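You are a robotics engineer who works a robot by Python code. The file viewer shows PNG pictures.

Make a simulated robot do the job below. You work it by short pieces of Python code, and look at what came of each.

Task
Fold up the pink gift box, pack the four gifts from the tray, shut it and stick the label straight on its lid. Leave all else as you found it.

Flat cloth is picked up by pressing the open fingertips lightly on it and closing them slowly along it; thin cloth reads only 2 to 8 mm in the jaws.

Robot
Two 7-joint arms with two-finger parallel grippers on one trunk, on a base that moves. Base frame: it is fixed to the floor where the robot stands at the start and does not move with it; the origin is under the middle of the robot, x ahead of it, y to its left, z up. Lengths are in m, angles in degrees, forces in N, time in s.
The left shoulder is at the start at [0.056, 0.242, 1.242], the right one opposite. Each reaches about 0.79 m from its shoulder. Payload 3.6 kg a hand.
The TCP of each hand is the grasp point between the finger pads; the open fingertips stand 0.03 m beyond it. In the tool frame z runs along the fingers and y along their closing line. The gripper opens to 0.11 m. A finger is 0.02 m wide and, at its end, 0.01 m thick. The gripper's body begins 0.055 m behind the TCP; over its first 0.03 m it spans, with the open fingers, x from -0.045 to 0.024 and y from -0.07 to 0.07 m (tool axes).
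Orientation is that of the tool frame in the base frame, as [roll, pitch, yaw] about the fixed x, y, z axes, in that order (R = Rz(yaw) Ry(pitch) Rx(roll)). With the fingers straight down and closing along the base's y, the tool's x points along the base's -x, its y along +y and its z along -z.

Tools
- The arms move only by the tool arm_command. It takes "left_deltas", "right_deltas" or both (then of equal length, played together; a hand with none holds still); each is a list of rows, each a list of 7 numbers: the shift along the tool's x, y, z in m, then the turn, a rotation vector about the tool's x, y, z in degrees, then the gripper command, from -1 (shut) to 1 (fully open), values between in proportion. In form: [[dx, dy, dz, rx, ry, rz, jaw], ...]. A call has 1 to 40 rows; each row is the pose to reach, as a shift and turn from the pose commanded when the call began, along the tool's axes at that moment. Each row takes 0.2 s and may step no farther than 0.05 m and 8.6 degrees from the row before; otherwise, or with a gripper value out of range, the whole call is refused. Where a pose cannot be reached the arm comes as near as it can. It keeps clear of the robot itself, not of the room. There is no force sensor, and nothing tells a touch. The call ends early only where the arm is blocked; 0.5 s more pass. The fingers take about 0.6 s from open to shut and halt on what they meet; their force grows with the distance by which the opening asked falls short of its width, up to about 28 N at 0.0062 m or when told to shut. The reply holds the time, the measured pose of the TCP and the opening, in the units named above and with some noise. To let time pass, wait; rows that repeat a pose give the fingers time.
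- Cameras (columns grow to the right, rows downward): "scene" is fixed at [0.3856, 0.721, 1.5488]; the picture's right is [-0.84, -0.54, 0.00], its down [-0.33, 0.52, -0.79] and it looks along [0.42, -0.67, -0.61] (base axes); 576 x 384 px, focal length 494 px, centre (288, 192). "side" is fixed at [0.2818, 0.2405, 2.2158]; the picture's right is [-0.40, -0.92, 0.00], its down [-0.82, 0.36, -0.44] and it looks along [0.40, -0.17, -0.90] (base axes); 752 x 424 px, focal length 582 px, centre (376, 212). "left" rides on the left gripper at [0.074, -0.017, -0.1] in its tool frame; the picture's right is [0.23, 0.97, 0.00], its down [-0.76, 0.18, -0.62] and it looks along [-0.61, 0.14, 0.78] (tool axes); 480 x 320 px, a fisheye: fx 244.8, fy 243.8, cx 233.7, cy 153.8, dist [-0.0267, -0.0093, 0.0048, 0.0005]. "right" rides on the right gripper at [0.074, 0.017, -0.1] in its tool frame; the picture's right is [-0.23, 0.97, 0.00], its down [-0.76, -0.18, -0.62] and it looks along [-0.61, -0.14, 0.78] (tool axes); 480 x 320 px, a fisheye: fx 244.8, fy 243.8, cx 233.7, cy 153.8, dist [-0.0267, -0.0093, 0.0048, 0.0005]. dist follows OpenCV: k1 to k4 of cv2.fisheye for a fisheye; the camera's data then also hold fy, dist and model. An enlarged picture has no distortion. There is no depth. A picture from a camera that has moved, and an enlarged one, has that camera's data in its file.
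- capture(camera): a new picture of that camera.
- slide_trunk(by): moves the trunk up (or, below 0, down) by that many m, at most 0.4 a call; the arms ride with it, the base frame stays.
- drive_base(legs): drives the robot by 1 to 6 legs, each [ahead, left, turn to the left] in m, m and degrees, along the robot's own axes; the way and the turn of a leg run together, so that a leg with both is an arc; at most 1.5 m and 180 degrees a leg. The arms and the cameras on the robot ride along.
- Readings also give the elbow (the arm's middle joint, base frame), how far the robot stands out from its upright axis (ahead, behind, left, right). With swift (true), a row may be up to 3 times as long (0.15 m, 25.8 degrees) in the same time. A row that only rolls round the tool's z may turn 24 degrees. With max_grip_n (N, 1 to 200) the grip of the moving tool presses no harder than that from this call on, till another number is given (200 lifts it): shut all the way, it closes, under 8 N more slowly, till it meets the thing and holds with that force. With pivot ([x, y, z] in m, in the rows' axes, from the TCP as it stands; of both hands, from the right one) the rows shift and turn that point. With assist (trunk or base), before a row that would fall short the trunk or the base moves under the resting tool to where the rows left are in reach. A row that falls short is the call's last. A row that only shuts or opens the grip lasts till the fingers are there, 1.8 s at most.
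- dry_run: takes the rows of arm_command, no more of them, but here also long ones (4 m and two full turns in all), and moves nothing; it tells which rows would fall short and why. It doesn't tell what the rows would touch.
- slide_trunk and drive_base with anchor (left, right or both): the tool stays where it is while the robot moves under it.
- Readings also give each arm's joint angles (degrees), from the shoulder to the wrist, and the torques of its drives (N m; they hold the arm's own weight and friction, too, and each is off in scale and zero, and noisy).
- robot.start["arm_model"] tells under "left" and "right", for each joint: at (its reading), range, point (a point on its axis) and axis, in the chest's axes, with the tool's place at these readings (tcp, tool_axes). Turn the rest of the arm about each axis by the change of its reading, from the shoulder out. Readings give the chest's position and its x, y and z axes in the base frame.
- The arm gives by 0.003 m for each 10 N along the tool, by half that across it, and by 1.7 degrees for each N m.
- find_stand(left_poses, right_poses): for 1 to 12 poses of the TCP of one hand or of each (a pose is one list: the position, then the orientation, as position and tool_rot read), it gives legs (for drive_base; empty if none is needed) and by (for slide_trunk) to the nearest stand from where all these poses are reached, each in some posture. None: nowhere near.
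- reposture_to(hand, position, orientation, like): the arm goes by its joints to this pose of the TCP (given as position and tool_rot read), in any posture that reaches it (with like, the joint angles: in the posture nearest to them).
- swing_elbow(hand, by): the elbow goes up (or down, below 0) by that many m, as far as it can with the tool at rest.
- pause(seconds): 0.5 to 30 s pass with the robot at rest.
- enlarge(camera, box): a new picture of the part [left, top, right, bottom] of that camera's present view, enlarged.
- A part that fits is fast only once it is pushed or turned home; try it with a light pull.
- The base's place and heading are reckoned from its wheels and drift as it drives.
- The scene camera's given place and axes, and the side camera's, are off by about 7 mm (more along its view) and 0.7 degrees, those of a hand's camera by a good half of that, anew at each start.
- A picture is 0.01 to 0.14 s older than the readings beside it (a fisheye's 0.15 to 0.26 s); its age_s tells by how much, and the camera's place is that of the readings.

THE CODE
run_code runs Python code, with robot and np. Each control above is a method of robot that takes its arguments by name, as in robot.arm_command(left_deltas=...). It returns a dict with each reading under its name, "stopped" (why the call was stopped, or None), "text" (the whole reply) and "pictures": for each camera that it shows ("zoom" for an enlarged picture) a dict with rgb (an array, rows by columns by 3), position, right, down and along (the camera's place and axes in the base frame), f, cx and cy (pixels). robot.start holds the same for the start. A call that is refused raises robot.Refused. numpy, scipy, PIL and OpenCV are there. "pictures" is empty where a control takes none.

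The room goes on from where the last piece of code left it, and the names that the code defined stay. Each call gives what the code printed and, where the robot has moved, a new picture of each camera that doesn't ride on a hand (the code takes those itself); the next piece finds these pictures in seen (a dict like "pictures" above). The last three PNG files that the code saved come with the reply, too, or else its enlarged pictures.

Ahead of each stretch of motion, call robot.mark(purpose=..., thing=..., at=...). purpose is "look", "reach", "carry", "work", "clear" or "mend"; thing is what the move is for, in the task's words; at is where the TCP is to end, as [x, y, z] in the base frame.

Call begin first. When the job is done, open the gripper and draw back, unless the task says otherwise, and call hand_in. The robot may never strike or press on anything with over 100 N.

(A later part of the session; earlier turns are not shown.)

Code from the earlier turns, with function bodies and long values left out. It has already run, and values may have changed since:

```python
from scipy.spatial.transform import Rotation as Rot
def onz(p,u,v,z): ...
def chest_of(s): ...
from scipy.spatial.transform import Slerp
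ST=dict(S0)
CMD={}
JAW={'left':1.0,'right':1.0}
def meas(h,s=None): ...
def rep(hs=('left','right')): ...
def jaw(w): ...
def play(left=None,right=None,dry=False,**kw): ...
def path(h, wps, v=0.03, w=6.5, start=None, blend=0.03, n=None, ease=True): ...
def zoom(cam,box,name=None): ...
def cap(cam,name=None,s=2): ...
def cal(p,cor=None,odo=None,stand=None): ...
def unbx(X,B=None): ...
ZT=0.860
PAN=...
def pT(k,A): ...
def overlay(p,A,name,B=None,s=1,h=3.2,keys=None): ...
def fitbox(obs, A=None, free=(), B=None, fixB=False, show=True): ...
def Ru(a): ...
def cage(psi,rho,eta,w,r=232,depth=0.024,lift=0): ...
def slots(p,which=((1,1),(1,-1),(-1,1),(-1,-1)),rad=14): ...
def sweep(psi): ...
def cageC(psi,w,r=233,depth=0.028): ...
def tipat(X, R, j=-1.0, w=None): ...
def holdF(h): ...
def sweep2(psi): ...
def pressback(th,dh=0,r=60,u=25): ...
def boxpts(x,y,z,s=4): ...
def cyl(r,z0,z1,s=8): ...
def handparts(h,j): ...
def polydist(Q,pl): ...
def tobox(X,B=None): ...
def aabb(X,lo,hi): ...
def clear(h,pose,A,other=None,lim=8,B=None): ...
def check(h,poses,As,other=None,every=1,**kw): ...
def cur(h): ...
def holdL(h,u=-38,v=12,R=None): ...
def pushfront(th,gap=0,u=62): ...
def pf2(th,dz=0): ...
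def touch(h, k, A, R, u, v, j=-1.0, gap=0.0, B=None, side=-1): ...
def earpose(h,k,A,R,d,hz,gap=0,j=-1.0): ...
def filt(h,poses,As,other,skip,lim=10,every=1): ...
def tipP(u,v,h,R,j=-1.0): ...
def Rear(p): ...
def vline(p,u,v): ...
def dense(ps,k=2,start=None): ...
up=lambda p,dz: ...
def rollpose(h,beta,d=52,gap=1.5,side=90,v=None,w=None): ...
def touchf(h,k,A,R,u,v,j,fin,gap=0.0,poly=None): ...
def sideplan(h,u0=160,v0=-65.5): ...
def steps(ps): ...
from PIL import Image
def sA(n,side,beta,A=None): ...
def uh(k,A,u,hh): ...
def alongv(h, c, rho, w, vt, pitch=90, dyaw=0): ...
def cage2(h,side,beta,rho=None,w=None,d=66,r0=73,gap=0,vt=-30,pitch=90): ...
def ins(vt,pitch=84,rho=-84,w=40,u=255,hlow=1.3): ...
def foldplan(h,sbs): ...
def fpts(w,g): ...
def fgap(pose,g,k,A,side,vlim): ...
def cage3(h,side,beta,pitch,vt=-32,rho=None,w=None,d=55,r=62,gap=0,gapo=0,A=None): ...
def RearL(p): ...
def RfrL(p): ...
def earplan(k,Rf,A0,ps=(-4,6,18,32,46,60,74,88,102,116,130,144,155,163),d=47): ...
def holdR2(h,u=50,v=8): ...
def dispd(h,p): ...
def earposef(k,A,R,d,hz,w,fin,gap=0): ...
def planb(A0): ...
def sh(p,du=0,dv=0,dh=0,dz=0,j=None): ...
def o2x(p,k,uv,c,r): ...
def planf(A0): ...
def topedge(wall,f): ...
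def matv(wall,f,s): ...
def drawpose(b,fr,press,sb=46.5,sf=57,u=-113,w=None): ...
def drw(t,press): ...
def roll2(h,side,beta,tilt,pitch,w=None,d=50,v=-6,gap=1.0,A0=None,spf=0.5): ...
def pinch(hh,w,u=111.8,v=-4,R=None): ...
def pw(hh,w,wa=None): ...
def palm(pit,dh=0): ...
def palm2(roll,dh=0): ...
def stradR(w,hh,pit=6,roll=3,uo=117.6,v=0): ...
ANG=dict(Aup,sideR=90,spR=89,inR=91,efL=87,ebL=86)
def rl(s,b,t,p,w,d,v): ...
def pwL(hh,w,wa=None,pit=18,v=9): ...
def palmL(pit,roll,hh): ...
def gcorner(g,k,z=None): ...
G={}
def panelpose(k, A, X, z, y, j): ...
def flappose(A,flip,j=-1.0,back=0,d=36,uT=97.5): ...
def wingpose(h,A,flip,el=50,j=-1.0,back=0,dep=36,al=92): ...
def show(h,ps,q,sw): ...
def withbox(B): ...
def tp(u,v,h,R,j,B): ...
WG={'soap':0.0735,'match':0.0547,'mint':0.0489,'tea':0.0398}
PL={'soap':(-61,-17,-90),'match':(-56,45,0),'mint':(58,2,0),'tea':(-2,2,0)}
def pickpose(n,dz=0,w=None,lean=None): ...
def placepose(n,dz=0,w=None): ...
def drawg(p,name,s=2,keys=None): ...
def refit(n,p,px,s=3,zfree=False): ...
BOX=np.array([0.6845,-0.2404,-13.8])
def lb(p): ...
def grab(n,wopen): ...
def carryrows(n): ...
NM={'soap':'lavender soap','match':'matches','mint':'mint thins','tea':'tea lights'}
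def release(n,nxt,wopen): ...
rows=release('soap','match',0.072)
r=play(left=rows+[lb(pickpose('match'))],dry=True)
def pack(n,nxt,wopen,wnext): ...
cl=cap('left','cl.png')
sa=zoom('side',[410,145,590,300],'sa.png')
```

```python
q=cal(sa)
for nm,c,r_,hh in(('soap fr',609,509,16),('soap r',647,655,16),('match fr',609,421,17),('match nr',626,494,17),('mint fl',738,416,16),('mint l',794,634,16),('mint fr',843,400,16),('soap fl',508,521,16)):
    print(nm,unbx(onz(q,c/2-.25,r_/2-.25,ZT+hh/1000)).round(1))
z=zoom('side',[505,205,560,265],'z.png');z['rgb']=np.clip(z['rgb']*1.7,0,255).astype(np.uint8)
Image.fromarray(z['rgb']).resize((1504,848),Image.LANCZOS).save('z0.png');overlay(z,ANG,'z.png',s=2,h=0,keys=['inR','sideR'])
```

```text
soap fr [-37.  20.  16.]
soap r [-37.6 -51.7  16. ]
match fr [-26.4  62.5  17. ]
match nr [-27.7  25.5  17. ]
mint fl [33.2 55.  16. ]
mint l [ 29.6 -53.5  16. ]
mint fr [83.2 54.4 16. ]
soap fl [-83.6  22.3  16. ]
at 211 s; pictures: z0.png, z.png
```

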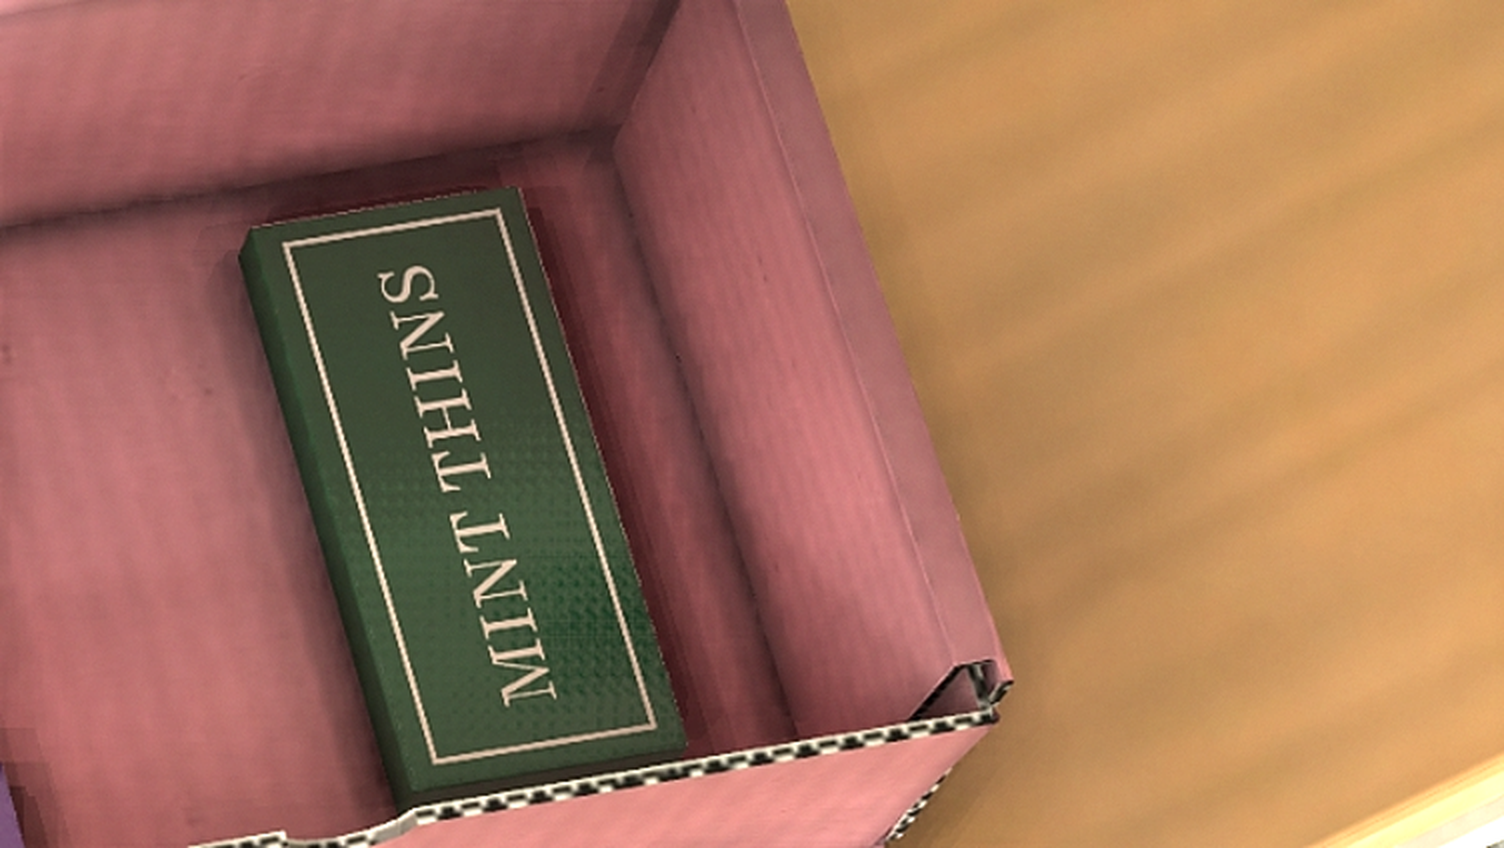

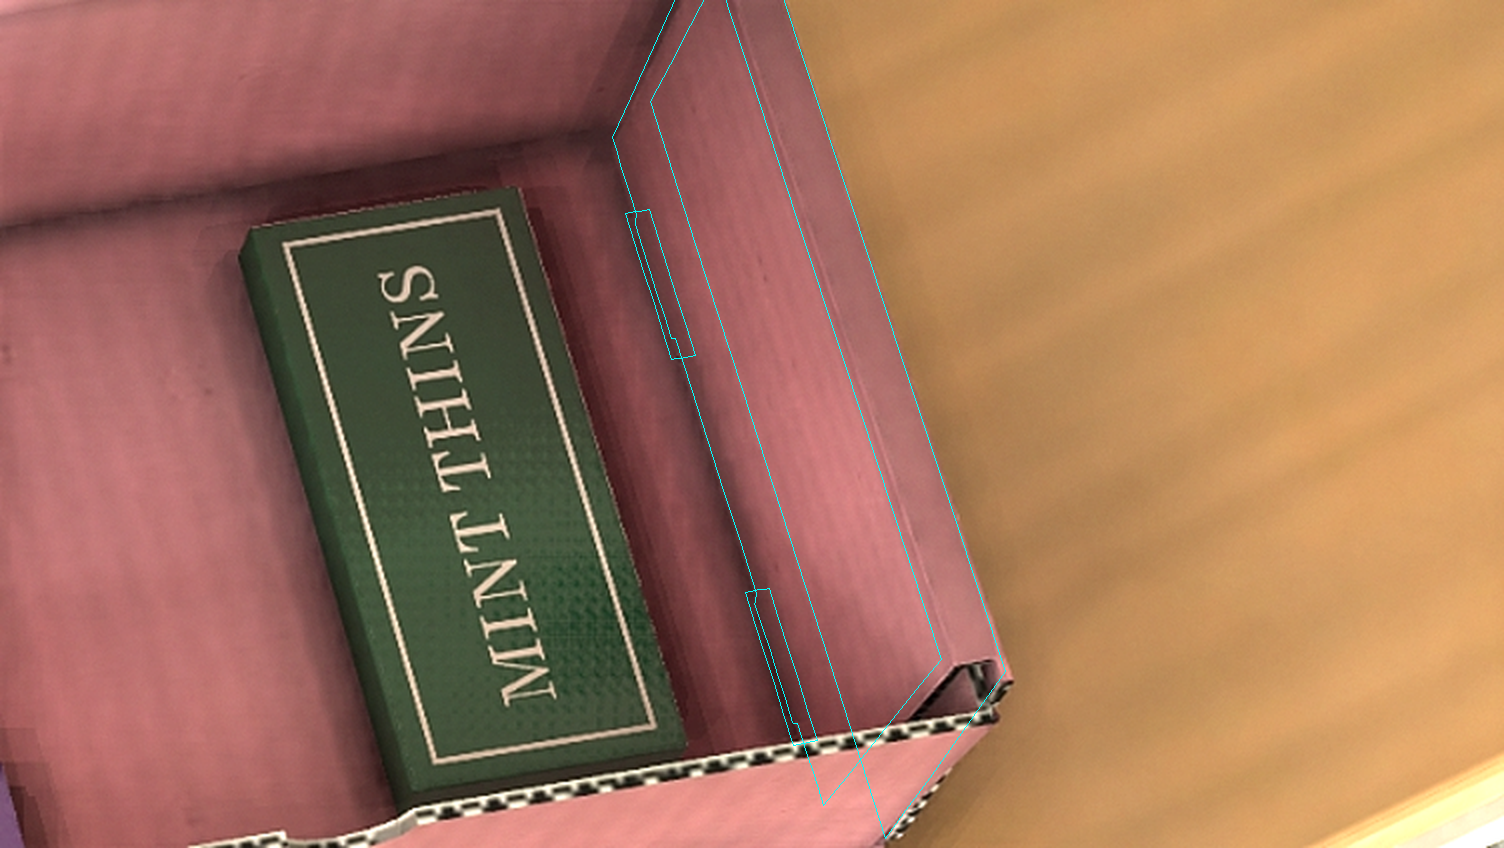

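```python
PL.update(tea=(-2.4,4,0));LB=np.array([0.0003,0.003,0.001])
def carryrows(n):
    p=cur('left');q=lb(placepose(n));top=lb(placepose(n,0.098));sl=Slerp([0,1],Rot.from_matrix([p[1],q[1]]))
    a=(p[0]+[0,0,0.04],p[1],-1.0);b=(np.array([0.64,0.14,1.005]),sl(0.18).as_matrix(),-1.0);c=(np.array([0.655,-0.05,1.022]),sl(0.66).as_matrix(),-1.0)
    rows=path('left',[a,b,c,up(top,8),lb(placepose(n,0.07))],v=0.04,w=8,blend=0.015,ease=False)
    return rows+path('left',[q],start=rows[-1],v=0.022)
ok=pack('tea',None,0.055,None);rep()
cl=cap('left','cl.png');sa=zoom('side',[410,145,590,300],'sa.png');overlay(sa,ANG,'sa.png',s=2)
cr=cap('right','cr.png');overlay(cr,ANG,'cr.png',s=2,keys=['flap','lid','wR','wL'])
```

```text
grip 0.0403 tip [0.6438 0.2162 0.8692] want [0.6453 0.216  0.8694]
l 19 {'f+/base': 1.0, 'f-/base': 1.0}
every row is in reach
placed [-3.5  4.7  7. ] 0.0398 [1.2 4.  1. ] None
left P [ 0.6848 -0.2368  0.8965] err mm [1.2 4.  1. ] rot err [-0.1 -0.1  0.1] open 0.0398 
    q [  41.   23.  -55.   91.   69. -110.   91.] elb [0.531, 0.0376, 1.0728] tq [15.35, -0.1, 4.11, 4.91, -0.17, -0.22, -0.03]
right P [ 0.7219 -0.4217  1.1135] err mm [-1.7  0.5 -0. ] rot err [0.1 0.1 0.3] open 0.0362 
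    q [  53.   -2.   -3.   45.  129. -113.  133.] elb [0.3986, -0.5236, 1.1198] tq [21.64, -1.57, 1.25, 4.26, 0.5, 0.33, 0.04]
at 217 s; pictures: scene, side, cl.png, sa.png, cr.png
```

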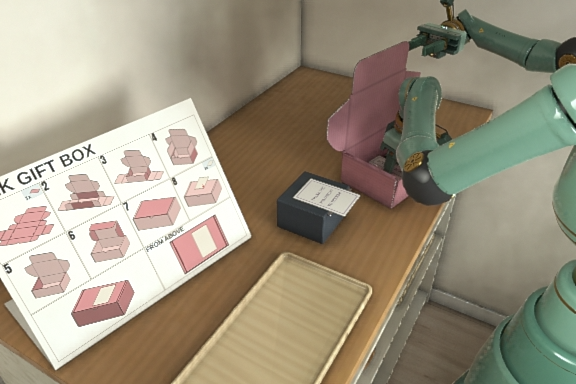

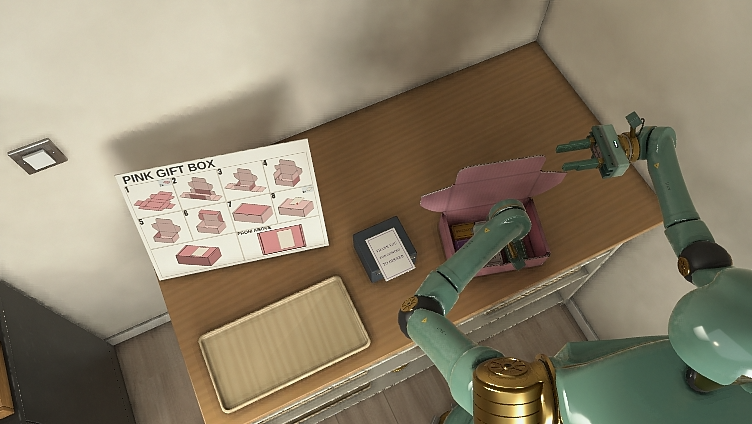

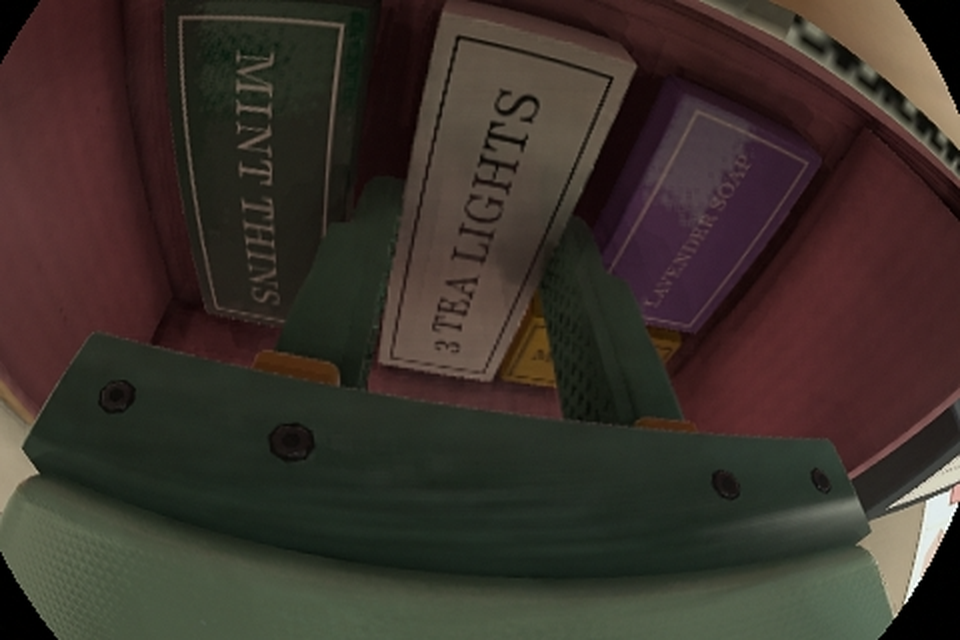

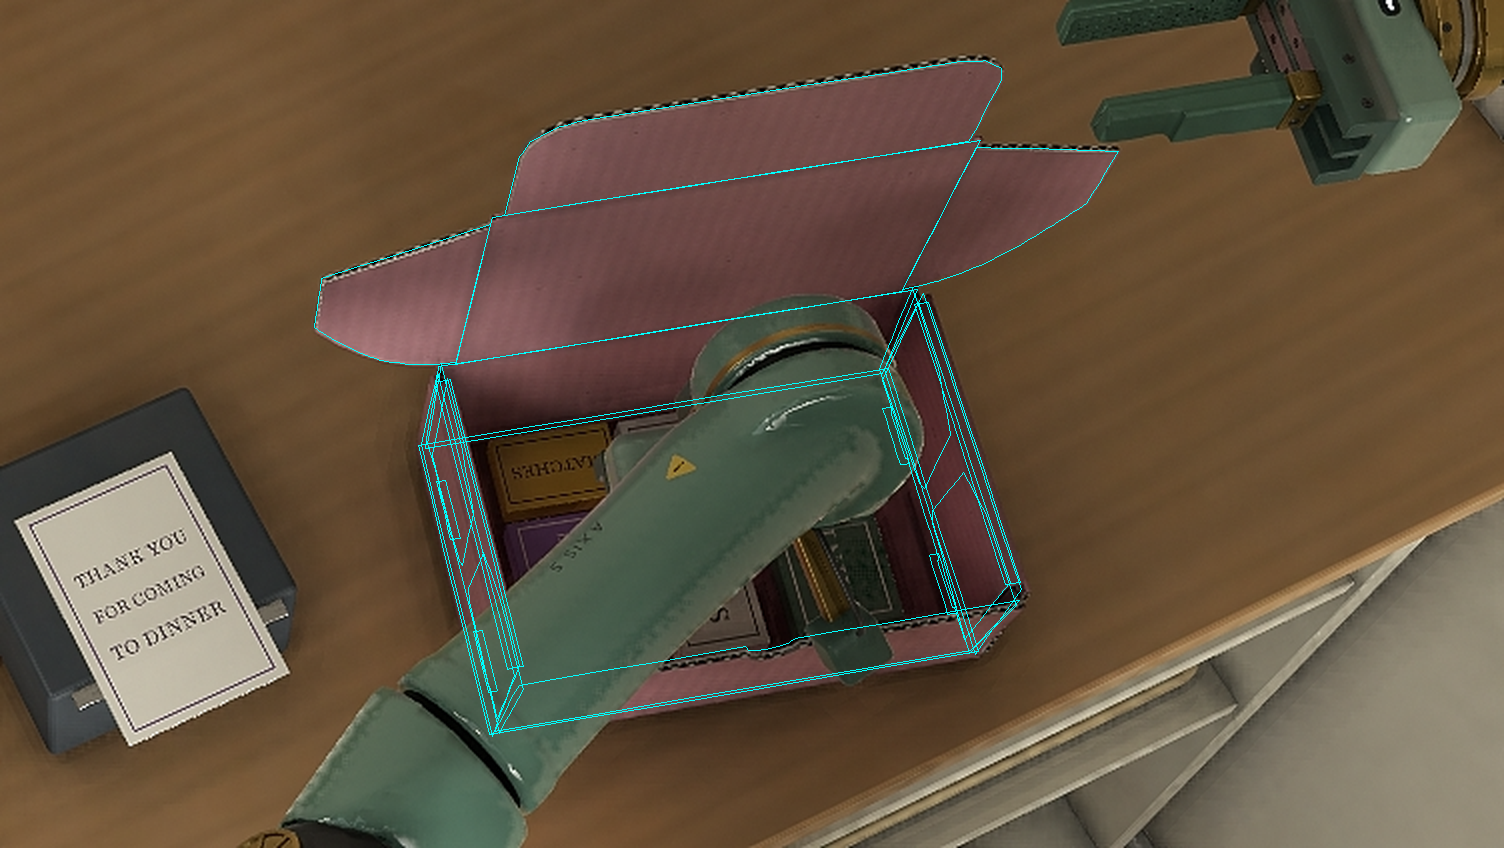

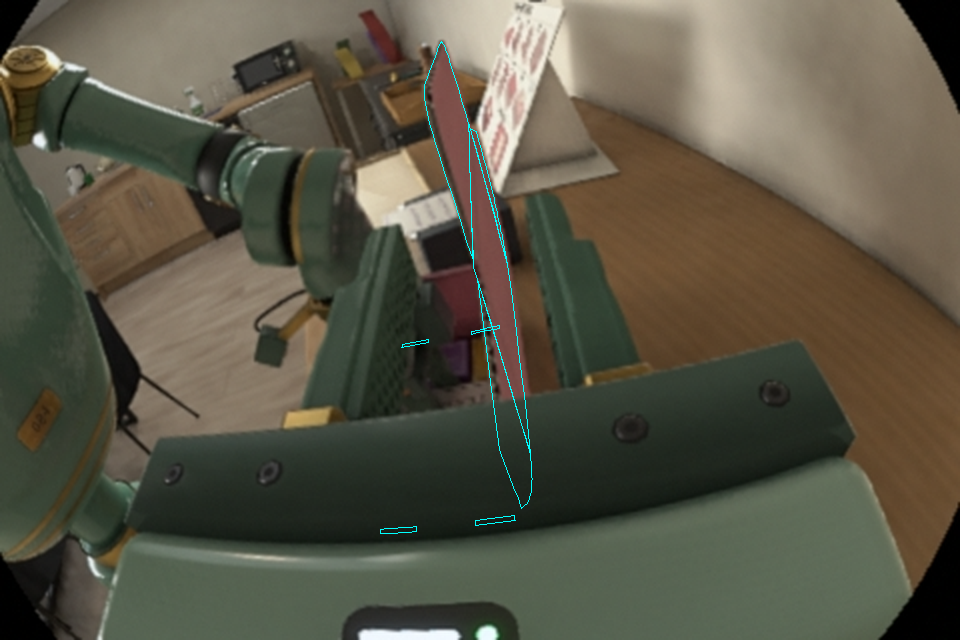

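```python
RB=np.array([-0.0016,0.0012,0.0]);LB=np.array([0.0007,0.0024,0.001])
def rb(p): return p[0]-RB,p[1],p[2]
ch=chest_of(ST);ql=np.array(ST['left_joint angles']);qr=np.array(ST['right_joint angles'])
EL,DEP,AL=51,41,90
def wp(h,A,j=-1.0,back=0): return wingpose(h,A,1 if h=='right' else -1,EL,j,back,DEP,AL)
AF=dict(ANG,flap=45)
WS=[dict(AF,wL=w,wR=w,lid=l) for w,l in((0,4.5),(16,3),(32,2),(48,1.5),(64,1.5),(80,1.5),(90,2),(96,6),(96,16),(96,28),(96,40),(96,51))]
for h,q in(('right',qr),('left',ql)):
    ps=[wp(h,A) for A in WS];show(h,ps[::3]+ps[-1:],q,30);filt(h,ps,WS,[wp('left' if h=='right' else 'right',A) for A in WS][-1] if 0 else None,('wL','wR'),lim=12)
print(clear('left',wp('left',WS[-1]),WS[-1],wp('right',WS[-1]),lim=12))
L0=cur('left');jo=jaw(0.0445);preL=wp('left',AF,jaw(0.03),46)
sl=Slerp([0,1],Rot.from_matrix([L0[1],preL[1]]))
Lg=[(L0[0],L0[1],jo)];Lg+=path('left',[sh(L0,dh=60,j=jo),sh(L0,dh=100,du=-10,j=jo),tp(-105,-2,175,sl(0.45).as_matrix(),-0.3,BOX),tp(-176,42,214,sl(0.88).as_matrix(),preL[2],BOX),lb(preL),lb(wp('left',AF,jaw(0.03),0))],start=Lg[0],v=0.036,w=8,blend=0.012)
Rin=path('right',[rb(flappose(ANG,-1,jaw(0.03),25)),rb(flappose(ANG,-1,jaw(0.024),0))],v=0.025);Rin+=[rb(flappose(ANG,-1))]*2
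Rroll=[rb(flappose(dict(ANG,flap=a),-1)) for a in(4,11,19,27,35,43,51,59,67,75,82,88,91)]
k=13-len(Rin);Rg=[cur('right')]*k+Rin+Rroll
As=[ANG]*13+[dict(ANG,flap=a) for a in(4,11,19,27,35,43,51,59,67,75,82,88,91)]
print(len(Lg),len(Rg))
for i in range(2,len(Rg)):
    c=clear('left',Lg[min(i,len(Lg)-1)],As[i],Rg[i],lim=10);d={a:b for a,b in clear('right',Rg[i],As[i],None,lim=10).items() if 'flap' not in a}
    if c or d: print(i,c,d)
r=play(left=Lg,right=Rg,dry=True)
```

```text
[ 54. -12.   0.  59. 164. 132.  54.] 0.0 [ 0.42 -0.47  1.13] [ 0.69  -0.532  1.2  ] cam dz -0.63
   [ 35.  -7. -21.  97. 164. 114. 126.] 0.0 [ 0.34 -0.47  1.05] [ 0.588 -0.446  1.205] cam dz -0.6
   [ 35. -12. -40.  96. 129. 120. 172.] 0.0 [ 0.35 -0.43  1.06] [ 0.57  -0.318  1.206] cam dz -0.6
   [ -1. -23. -30. 111. 128.  67. 172.] 32.5 [ 0.2  -0.32  1.02] [ 0.474 -0.311  1.12 ] cam dz -0.89
   [-16. -23. -20.  99. 164.   1. 172.] 38.0 [ 0.14 -0.3   1.02] [ 0.422 -0.315  0.984] cam dz -0.99
r 6 {'body/flap': 9.4}
r 7 {'body/flap': 6.9}
r 8 {'body/flap': 6.9}
r 9 {'body/flap': 6.9}
r 10 {'body/flap': 6.9}
r 11 {'body/flap': 6.9}
   [  44.   31.   -9.   74.  119. -130.  -25.] 0.0 [0.56 0.09 1.11] [0.825 0.016 1.2  ] cam dz -0.63
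   [  23.   30.   -2.  111.   86. -111.   21.] 0.0 [0.48 0.11 1.05] [ 0.694 -0.014  1.205] cam dz -0.6
   [  24.   24.  -20.  123.   56. -125.   78.] 0.0 [0.48 0.08 1.04] [ 0.619 -0.119  1.206] cam dz -0.6
   [  2.  27. -29. 131.   1. -85.  78.] 0.0 [0.38 0.12 1.02] [ 0.518 -0.113  1.104] cam dz -0.89
   [ -8.  28. -35. 116. -54. -60. 109.] 0.0 [0.33 0.15 1.02] [ 0.476 -0.103  0.986] cam dz -0.99
l 6 {'body/flap': 9.4}
l 7 {'body/flap': 6.9}
l 8 {'body/flap': 6.9}
l 9 {'body/flap': 6.9}
l 10 {'body/flap': 6.9}
l 11 {'body/flap': 6.9}
{'f+/wL': -1.6, 'f-/wL': -1.6, 'body/flap': 6.9}
19 26
17 {} {'body/wR': 9.2}
18 {} {'body/wR': 6.4}
19 {} {'body/wR': 4.2}
20 {} {'body/wR': 3.5}
21 {} {'body/wR': 3.6}
22 {} {'body/wR': 5.0}
23 {} {'body/wR': 5.1}
24 {} {'body/wR': 5.3}
25 {} {'body/wR': 5.2}
every row is in reach
at 217 s; pictures: scene, side
```

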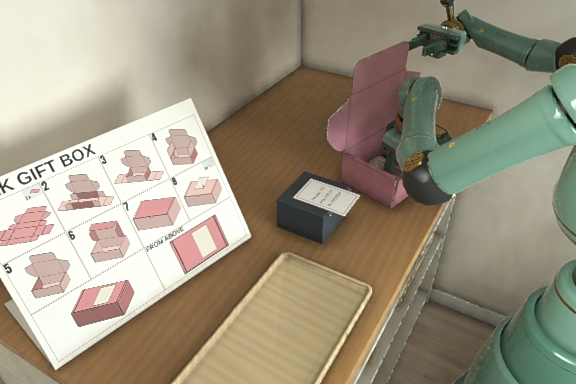

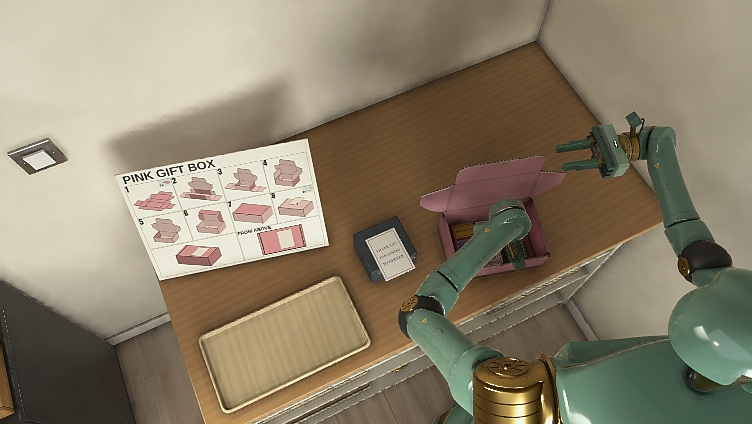

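```python
def fp(a,j=-1.0,back=6): return rb(flappose(dict(ANG,flap=a),-1,j,back))
Rin=path('right',[fp(0.5,jaw(0.03),28),fp(0.5,jaw(0.022))],v=0.025)+[fp(0.5)]*2
Rroll=[fp(a) for a in(4,11,19,27,35,43,51,59,67,75,82,88,91)]
Rg=[cur('right')]*(13-len(Rin))+Rin+Rroll
robot.mark(purpose='work',thing='front flap of the lid of the pink gift box',at=[float(x) for x in Rg[-1][0]])
r=play(left=Lg,right=Rg,max_grip_n=24);rep()
A=dict(ANG,flap=91)
sa=zoom('side',[410,145,590,300],'sa.png');overlay(sa,A,'sa.png',s=2)
cl=cap('left','cl.png');overlay(cl,A,'cl.png',s=2,keys=['flap','lid','wR','wL','spL','front'])
cr=cap('right','cr.png');overlay(cr,A,'cr.png',s=2,keys=['flap','lid','wR','wL'])
```

```text
left P [ 0.7968 -0.1002  1.052 ] err mm [0.3 3.2 1.1] rot err [ 0.1 -0.1 -0.2] open 0.0305 
    q [  45.   36.  -16.   75.  121. -122.  -29.] elb [0.5575, 0.1067, 1.1267] tq [16.35, 6.15, 3.49, 5.06, 0.5, 0.25, 0.05]
right P [ 0.6965 -0.3502  1.0787] err mm [-3.7  1.5  2. ] rot err [ 0.2  0.4 -0.1] open 0.0018 
    q [  41.  -12.    5.   58.  116. -115.   42.] elb [0.3752, -0.4557, 1.0792] tq [19.47, -3.23, -1.0, 4.26, 0.66, 0.23, -0.19]
at 223 s; pictures: scene, side, sa.png, cl.png, cr.png
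```

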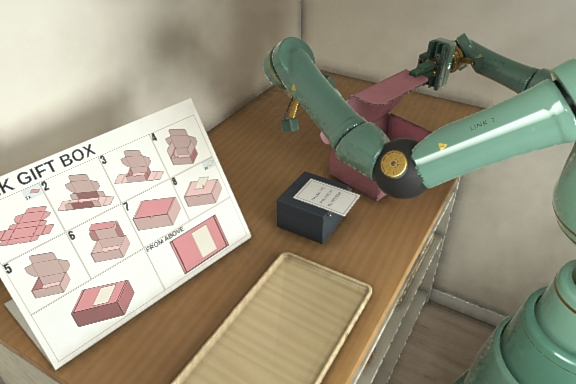

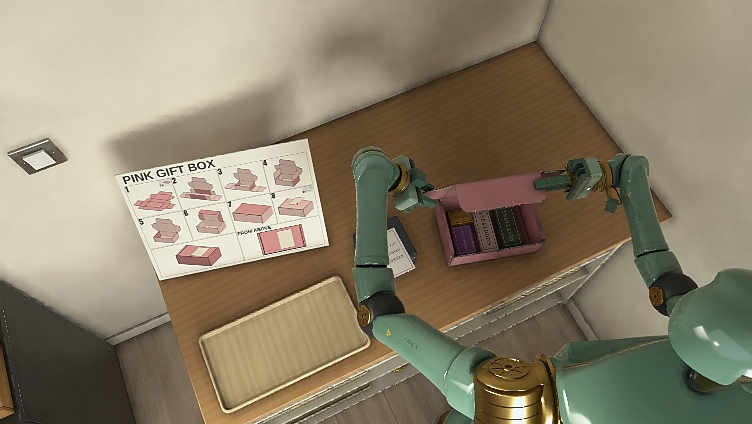

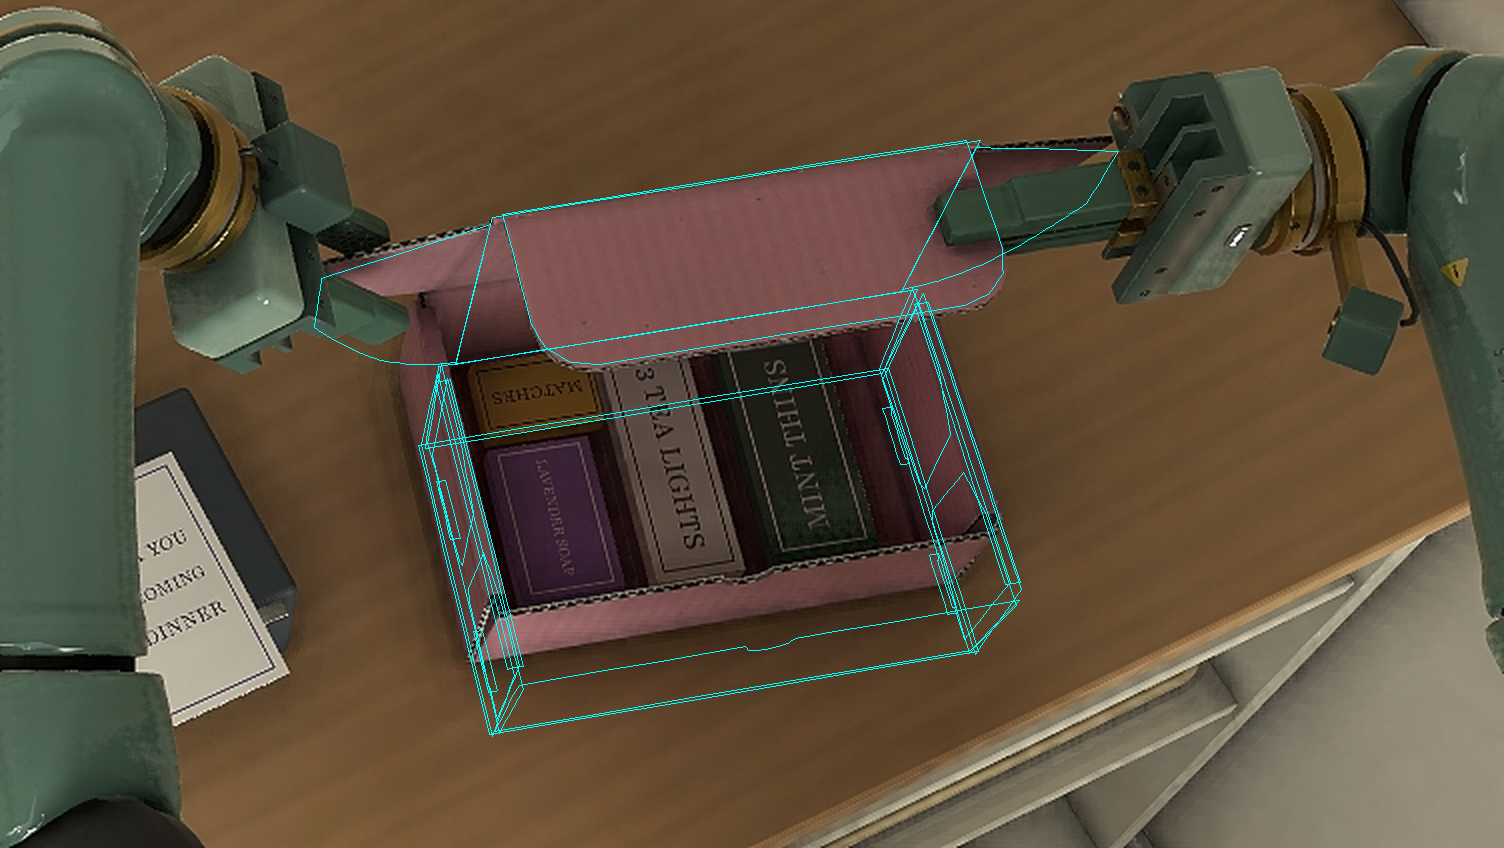

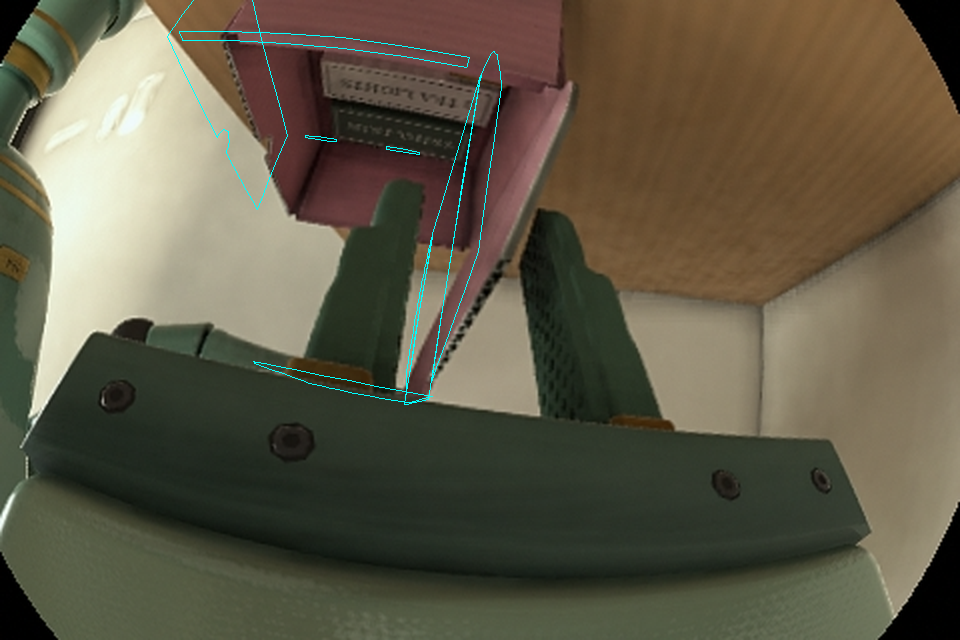

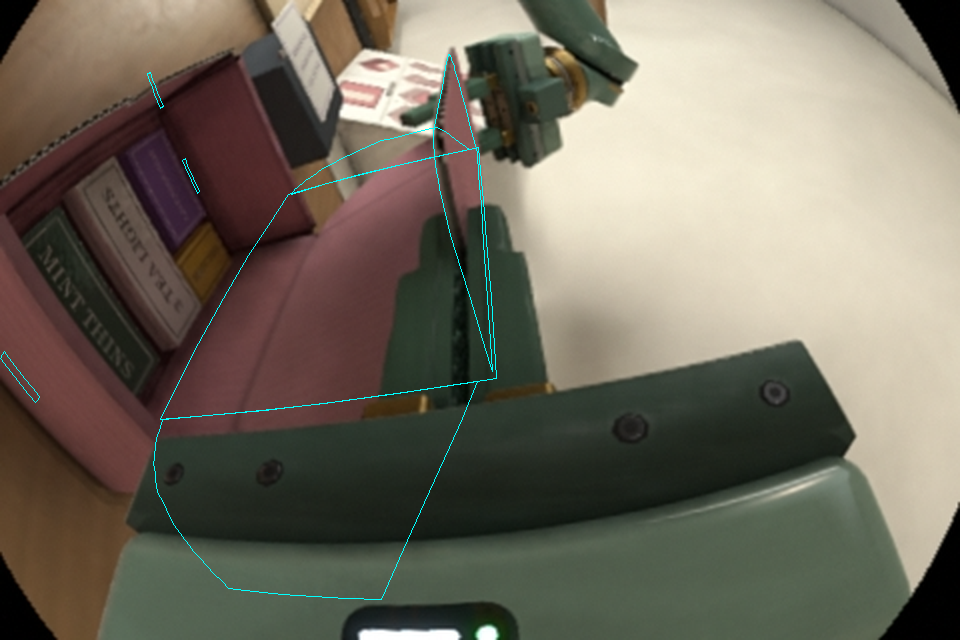

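```python
obs=[o2x(sa,'front',(-110.1,-149,1.6),494,614),o2x(sa,'front',(110.1,-149,1.6),997,532),o2x(sa,'base',(-114,-73,0),470,665),o2x(sa,'base',(114,-73,0),955,586),o2x(sa,'back',(-110.1,149,1.6),420,297),
 o2x(sa,'lid',(-102.4,288,1.6),494,217),o2x(sa,'lid',(102.4,288,1.6),977,143),o2x(sa,'flap',(-75,360,1.6),592,369),o2x(sa,'flap',(75,360,1.6),958,312),o2x(cr,'back',(-110.1,149,1.6),316,232),o2x(cr,'front',(-110.1,-149,1.6),229,53),o2x(cl,'front',(-110.1,-149,1.6),226,35),o2x(cl,'front',(110.1,-149,1.6),287,213)]
B,A=fitbox(obs,dict(ANG,lid=20,flap=75),free=('back','front','lid','flap'),B=np.array([0.722,-0.25,-13.8]));BOX=B.copy()
overlay(sa,A,'sa.png',s=2);overlay(cl,A,'cl.png',s=2,keys=['flap','lid','wR','wL','spL','front']);overlay(cr,A,'cr.png',s=2,keys=['flap','lid','wR','wL','spL','front'])
print(clear('left',(*meas('left'),JAW['left']),A,None,lim=20))
```

```text
box [  0.719   -0.2485 -14.2692] {'back': 87.0, 'front': 84.3, 'lid': 17.5, 'flap': 80.2} res [ 2.  -0.3 -0.6  0.8 -1.5 -0.1  0.3  0.1  0.7 -1.2 -1.8 -0.3 -0.1 -0.2  1.2  0.1  0.2  0.4 -5.2 -0.3  5.9 -7.5 -0.2 -0.5  3.9  0.9]
{'f+/wL': -1.6}
at 223 s; pictures: sa.png, cl.png, cr.png
```

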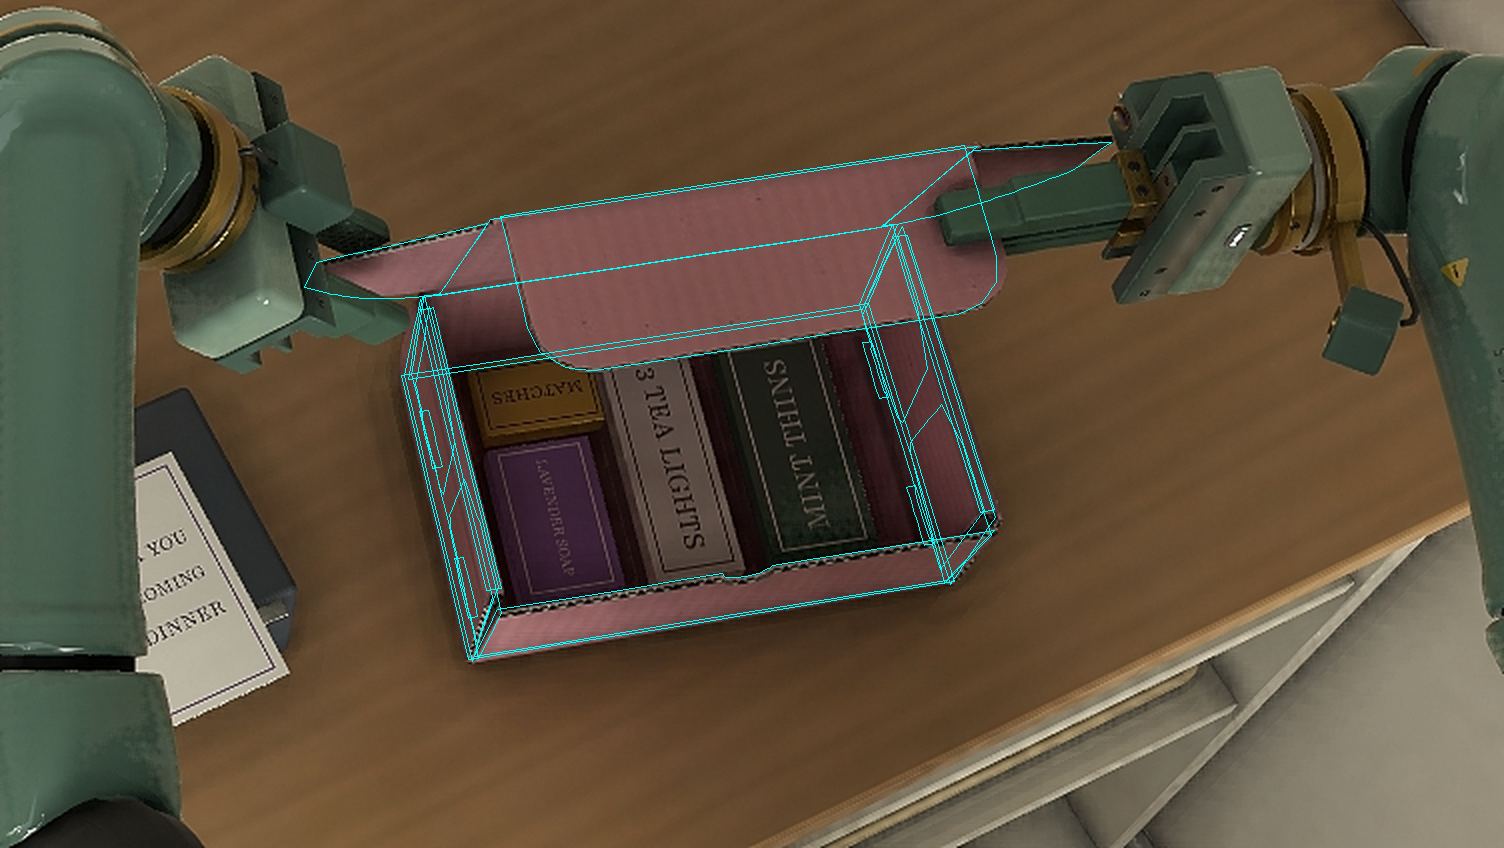

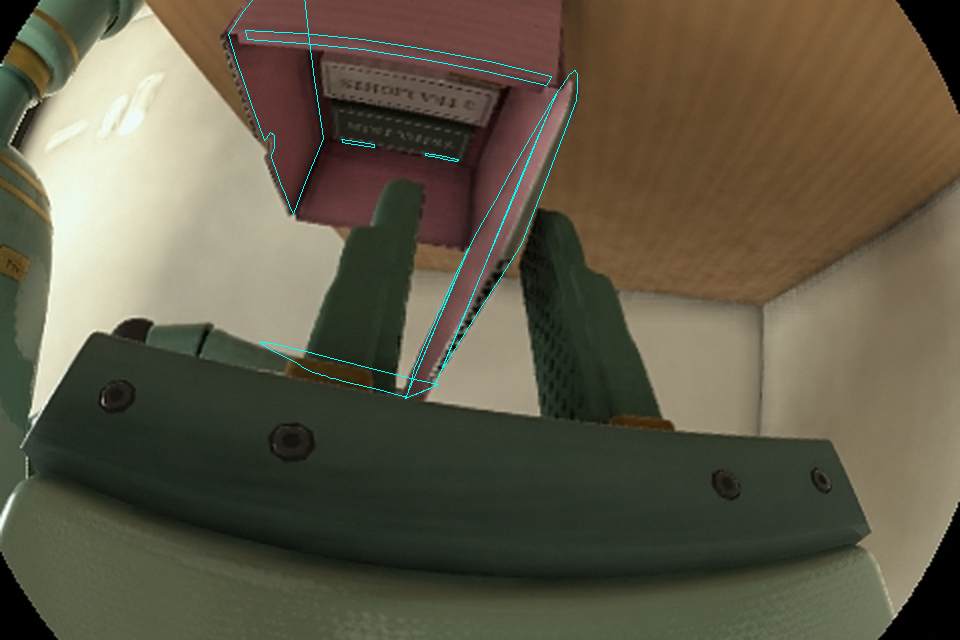

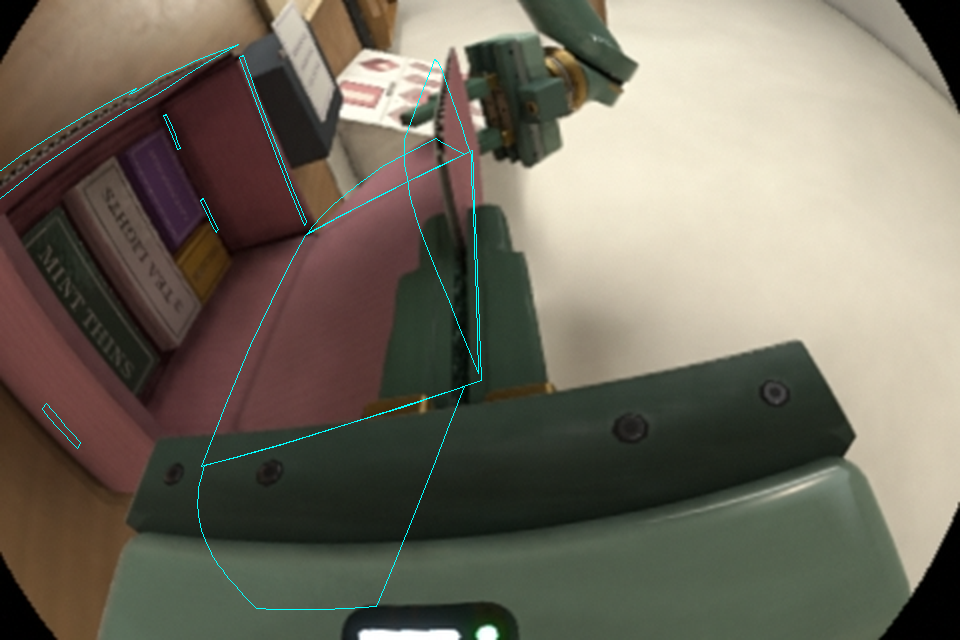

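```python
import inspect, types
names=[k for k,v in globals().items() if isinstance(v,types.FunctionType)]
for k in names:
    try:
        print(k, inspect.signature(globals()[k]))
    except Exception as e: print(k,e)
print(BOX, ANG)
for k,v in PAN.items(): print(k,v)
print(WS)
print(CMD,JAW)
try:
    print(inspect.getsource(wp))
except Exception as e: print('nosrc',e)
zoom('side',[410,145,590,300],'s0')
```

```text
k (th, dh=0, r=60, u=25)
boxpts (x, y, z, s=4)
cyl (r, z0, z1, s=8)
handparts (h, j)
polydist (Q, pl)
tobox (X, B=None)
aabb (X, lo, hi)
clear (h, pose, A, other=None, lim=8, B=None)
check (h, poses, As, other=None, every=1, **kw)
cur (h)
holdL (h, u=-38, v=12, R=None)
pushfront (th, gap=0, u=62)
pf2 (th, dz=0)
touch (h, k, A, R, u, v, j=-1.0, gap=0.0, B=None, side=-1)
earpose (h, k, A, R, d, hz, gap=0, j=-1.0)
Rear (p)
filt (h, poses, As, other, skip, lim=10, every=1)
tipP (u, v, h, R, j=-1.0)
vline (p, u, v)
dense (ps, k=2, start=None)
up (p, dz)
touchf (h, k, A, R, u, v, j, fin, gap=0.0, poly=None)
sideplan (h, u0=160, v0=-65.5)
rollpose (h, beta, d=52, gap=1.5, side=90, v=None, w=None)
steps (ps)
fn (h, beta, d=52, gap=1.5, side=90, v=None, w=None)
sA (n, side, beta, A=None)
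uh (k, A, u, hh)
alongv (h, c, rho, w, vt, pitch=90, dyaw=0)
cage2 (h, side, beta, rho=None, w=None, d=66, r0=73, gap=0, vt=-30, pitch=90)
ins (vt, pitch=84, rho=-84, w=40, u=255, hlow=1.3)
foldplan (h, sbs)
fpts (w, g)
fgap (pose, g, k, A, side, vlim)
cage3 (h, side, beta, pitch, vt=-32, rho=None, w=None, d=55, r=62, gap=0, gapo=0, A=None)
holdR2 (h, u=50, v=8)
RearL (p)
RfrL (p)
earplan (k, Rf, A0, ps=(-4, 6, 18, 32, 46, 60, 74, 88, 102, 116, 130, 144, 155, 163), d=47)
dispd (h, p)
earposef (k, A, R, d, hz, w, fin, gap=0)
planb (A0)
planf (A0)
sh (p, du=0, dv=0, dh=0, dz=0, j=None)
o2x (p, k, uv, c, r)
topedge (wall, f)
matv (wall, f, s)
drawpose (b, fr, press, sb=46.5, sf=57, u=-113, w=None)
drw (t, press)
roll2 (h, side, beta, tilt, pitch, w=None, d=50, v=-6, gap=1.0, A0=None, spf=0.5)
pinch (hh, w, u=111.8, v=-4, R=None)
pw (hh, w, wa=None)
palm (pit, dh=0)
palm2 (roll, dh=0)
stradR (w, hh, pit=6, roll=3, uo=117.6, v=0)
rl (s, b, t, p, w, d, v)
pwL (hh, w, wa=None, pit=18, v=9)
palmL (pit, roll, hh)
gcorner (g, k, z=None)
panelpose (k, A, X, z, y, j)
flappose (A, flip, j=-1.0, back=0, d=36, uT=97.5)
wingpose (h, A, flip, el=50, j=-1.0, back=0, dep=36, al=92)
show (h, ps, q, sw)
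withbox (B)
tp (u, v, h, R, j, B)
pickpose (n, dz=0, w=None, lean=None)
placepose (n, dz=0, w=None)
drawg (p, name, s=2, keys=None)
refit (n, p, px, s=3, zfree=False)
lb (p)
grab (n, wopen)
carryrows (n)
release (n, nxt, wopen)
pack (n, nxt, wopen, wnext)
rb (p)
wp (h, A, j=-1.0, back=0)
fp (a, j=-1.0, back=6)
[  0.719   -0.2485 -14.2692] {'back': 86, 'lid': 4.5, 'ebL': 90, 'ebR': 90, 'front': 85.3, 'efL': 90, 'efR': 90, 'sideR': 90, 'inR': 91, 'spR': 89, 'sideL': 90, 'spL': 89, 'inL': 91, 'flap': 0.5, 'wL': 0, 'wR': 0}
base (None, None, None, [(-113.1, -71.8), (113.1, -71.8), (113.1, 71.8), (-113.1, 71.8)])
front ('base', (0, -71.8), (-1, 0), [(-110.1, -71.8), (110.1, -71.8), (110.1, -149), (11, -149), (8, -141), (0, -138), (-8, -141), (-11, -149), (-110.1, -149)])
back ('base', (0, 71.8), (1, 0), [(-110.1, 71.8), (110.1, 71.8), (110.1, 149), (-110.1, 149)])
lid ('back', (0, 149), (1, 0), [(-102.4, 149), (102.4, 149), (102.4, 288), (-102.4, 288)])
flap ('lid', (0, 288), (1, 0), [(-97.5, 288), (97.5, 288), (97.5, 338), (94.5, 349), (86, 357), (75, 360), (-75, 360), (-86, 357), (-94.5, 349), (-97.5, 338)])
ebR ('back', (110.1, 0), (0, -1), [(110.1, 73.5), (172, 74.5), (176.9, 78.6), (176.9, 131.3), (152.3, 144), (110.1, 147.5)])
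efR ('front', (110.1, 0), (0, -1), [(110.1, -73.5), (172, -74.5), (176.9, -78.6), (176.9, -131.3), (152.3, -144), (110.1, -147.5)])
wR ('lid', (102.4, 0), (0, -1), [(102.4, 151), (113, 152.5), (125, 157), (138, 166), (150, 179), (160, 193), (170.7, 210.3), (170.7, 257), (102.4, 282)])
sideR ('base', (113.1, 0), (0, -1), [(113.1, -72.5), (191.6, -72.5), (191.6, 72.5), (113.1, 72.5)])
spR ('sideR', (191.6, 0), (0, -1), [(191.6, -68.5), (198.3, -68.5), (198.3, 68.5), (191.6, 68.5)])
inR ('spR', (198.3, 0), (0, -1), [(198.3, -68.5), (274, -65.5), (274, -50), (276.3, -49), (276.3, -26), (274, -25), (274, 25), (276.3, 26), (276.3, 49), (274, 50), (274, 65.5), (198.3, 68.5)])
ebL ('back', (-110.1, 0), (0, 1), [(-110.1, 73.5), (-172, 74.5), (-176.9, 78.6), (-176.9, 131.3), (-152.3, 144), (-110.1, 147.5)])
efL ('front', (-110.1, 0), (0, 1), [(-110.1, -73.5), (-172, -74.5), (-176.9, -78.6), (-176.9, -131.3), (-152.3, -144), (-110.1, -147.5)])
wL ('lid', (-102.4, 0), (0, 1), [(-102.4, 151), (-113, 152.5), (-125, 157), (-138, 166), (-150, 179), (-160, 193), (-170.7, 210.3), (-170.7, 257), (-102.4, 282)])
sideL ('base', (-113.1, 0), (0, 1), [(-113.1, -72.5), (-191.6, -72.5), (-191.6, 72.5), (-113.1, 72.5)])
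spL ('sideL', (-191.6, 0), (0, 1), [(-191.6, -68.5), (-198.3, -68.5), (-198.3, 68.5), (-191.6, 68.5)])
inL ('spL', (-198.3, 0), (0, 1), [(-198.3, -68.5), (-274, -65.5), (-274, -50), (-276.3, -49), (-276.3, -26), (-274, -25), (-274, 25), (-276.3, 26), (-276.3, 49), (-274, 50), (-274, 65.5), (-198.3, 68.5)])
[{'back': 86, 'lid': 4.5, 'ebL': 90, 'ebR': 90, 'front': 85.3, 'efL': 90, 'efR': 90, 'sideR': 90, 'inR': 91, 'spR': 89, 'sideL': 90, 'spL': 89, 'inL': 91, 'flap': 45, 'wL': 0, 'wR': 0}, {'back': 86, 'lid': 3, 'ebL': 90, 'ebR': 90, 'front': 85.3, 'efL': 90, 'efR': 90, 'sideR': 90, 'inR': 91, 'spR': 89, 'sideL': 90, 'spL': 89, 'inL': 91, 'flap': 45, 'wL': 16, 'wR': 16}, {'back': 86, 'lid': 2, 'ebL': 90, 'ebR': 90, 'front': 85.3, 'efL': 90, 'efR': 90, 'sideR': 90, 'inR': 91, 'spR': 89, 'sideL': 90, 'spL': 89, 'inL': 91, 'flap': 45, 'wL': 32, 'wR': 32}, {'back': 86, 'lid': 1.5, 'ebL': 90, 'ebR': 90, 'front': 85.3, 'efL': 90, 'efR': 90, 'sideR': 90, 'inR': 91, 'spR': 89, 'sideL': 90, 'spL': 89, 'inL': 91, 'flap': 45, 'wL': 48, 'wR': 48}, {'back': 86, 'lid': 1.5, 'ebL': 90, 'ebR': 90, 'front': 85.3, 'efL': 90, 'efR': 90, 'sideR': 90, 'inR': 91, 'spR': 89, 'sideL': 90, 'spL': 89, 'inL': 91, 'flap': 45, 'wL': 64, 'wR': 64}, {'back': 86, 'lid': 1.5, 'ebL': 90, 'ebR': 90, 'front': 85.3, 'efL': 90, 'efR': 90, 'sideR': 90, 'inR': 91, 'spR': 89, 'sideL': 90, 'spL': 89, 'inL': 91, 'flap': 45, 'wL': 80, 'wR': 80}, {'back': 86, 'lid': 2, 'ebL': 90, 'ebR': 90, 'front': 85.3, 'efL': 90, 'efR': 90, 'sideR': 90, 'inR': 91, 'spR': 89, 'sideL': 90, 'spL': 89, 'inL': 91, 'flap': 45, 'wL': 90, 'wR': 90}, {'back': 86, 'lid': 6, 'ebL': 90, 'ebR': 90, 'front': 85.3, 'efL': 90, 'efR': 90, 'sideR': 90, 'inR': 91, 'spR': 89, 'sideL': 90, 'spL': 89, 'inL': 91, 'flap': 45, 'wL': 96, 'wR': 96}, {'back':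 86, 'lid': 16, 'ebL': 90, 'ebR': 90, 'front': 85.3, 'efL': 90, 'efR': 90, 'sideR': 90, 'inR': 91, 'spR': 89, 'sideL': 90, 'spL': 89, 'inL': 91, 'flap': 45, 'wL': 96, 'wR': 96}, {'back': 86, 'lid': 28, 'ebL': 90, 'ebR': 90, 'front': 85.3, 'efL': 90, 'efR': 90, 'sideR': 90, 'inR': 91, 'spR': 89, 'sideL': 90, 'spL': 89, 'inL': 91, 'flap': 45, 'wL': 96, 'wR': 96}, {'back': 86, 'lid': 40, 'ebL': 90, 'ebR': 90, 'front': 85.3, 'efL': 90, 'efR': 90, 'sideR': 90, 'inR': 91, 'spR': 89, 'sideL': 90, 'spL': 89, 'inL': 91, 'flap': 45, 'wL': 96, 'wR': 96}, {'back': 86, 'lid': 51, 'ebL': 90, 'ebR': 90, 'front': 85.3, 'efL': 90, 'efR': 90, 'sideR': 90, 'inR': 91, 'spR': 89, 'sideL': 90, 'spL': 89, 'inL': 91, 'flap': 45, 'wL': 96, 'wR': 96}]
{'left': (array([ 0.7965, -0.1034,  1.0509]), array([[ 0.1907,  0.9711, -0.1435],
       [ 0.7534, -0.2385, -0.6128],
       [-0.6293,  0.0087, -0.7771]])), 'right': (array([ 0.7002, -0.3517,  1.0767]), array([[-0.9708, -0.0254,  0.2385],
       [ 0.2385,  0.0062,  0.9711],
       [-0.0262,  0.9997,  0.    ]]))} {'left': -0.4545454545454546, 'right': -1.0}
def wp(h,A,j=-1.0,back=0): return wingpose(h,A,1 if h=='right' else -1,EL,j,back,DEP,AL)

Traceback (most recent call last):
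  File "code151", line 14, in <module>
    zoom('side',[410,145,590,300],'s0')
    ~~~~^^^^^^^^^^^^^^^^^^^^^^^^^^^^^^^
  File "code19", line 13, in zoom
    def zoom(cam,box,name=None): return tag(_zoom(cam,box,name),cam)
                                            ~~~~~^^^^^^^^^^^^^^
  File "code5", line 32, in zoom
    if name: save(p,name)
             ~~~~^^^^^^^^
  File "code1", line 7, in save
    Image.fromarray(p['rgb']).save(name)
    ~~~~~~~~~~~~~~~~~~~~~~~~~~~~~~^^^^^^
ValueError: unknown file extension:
at 223 s; pictures: 448_zoom.png
```

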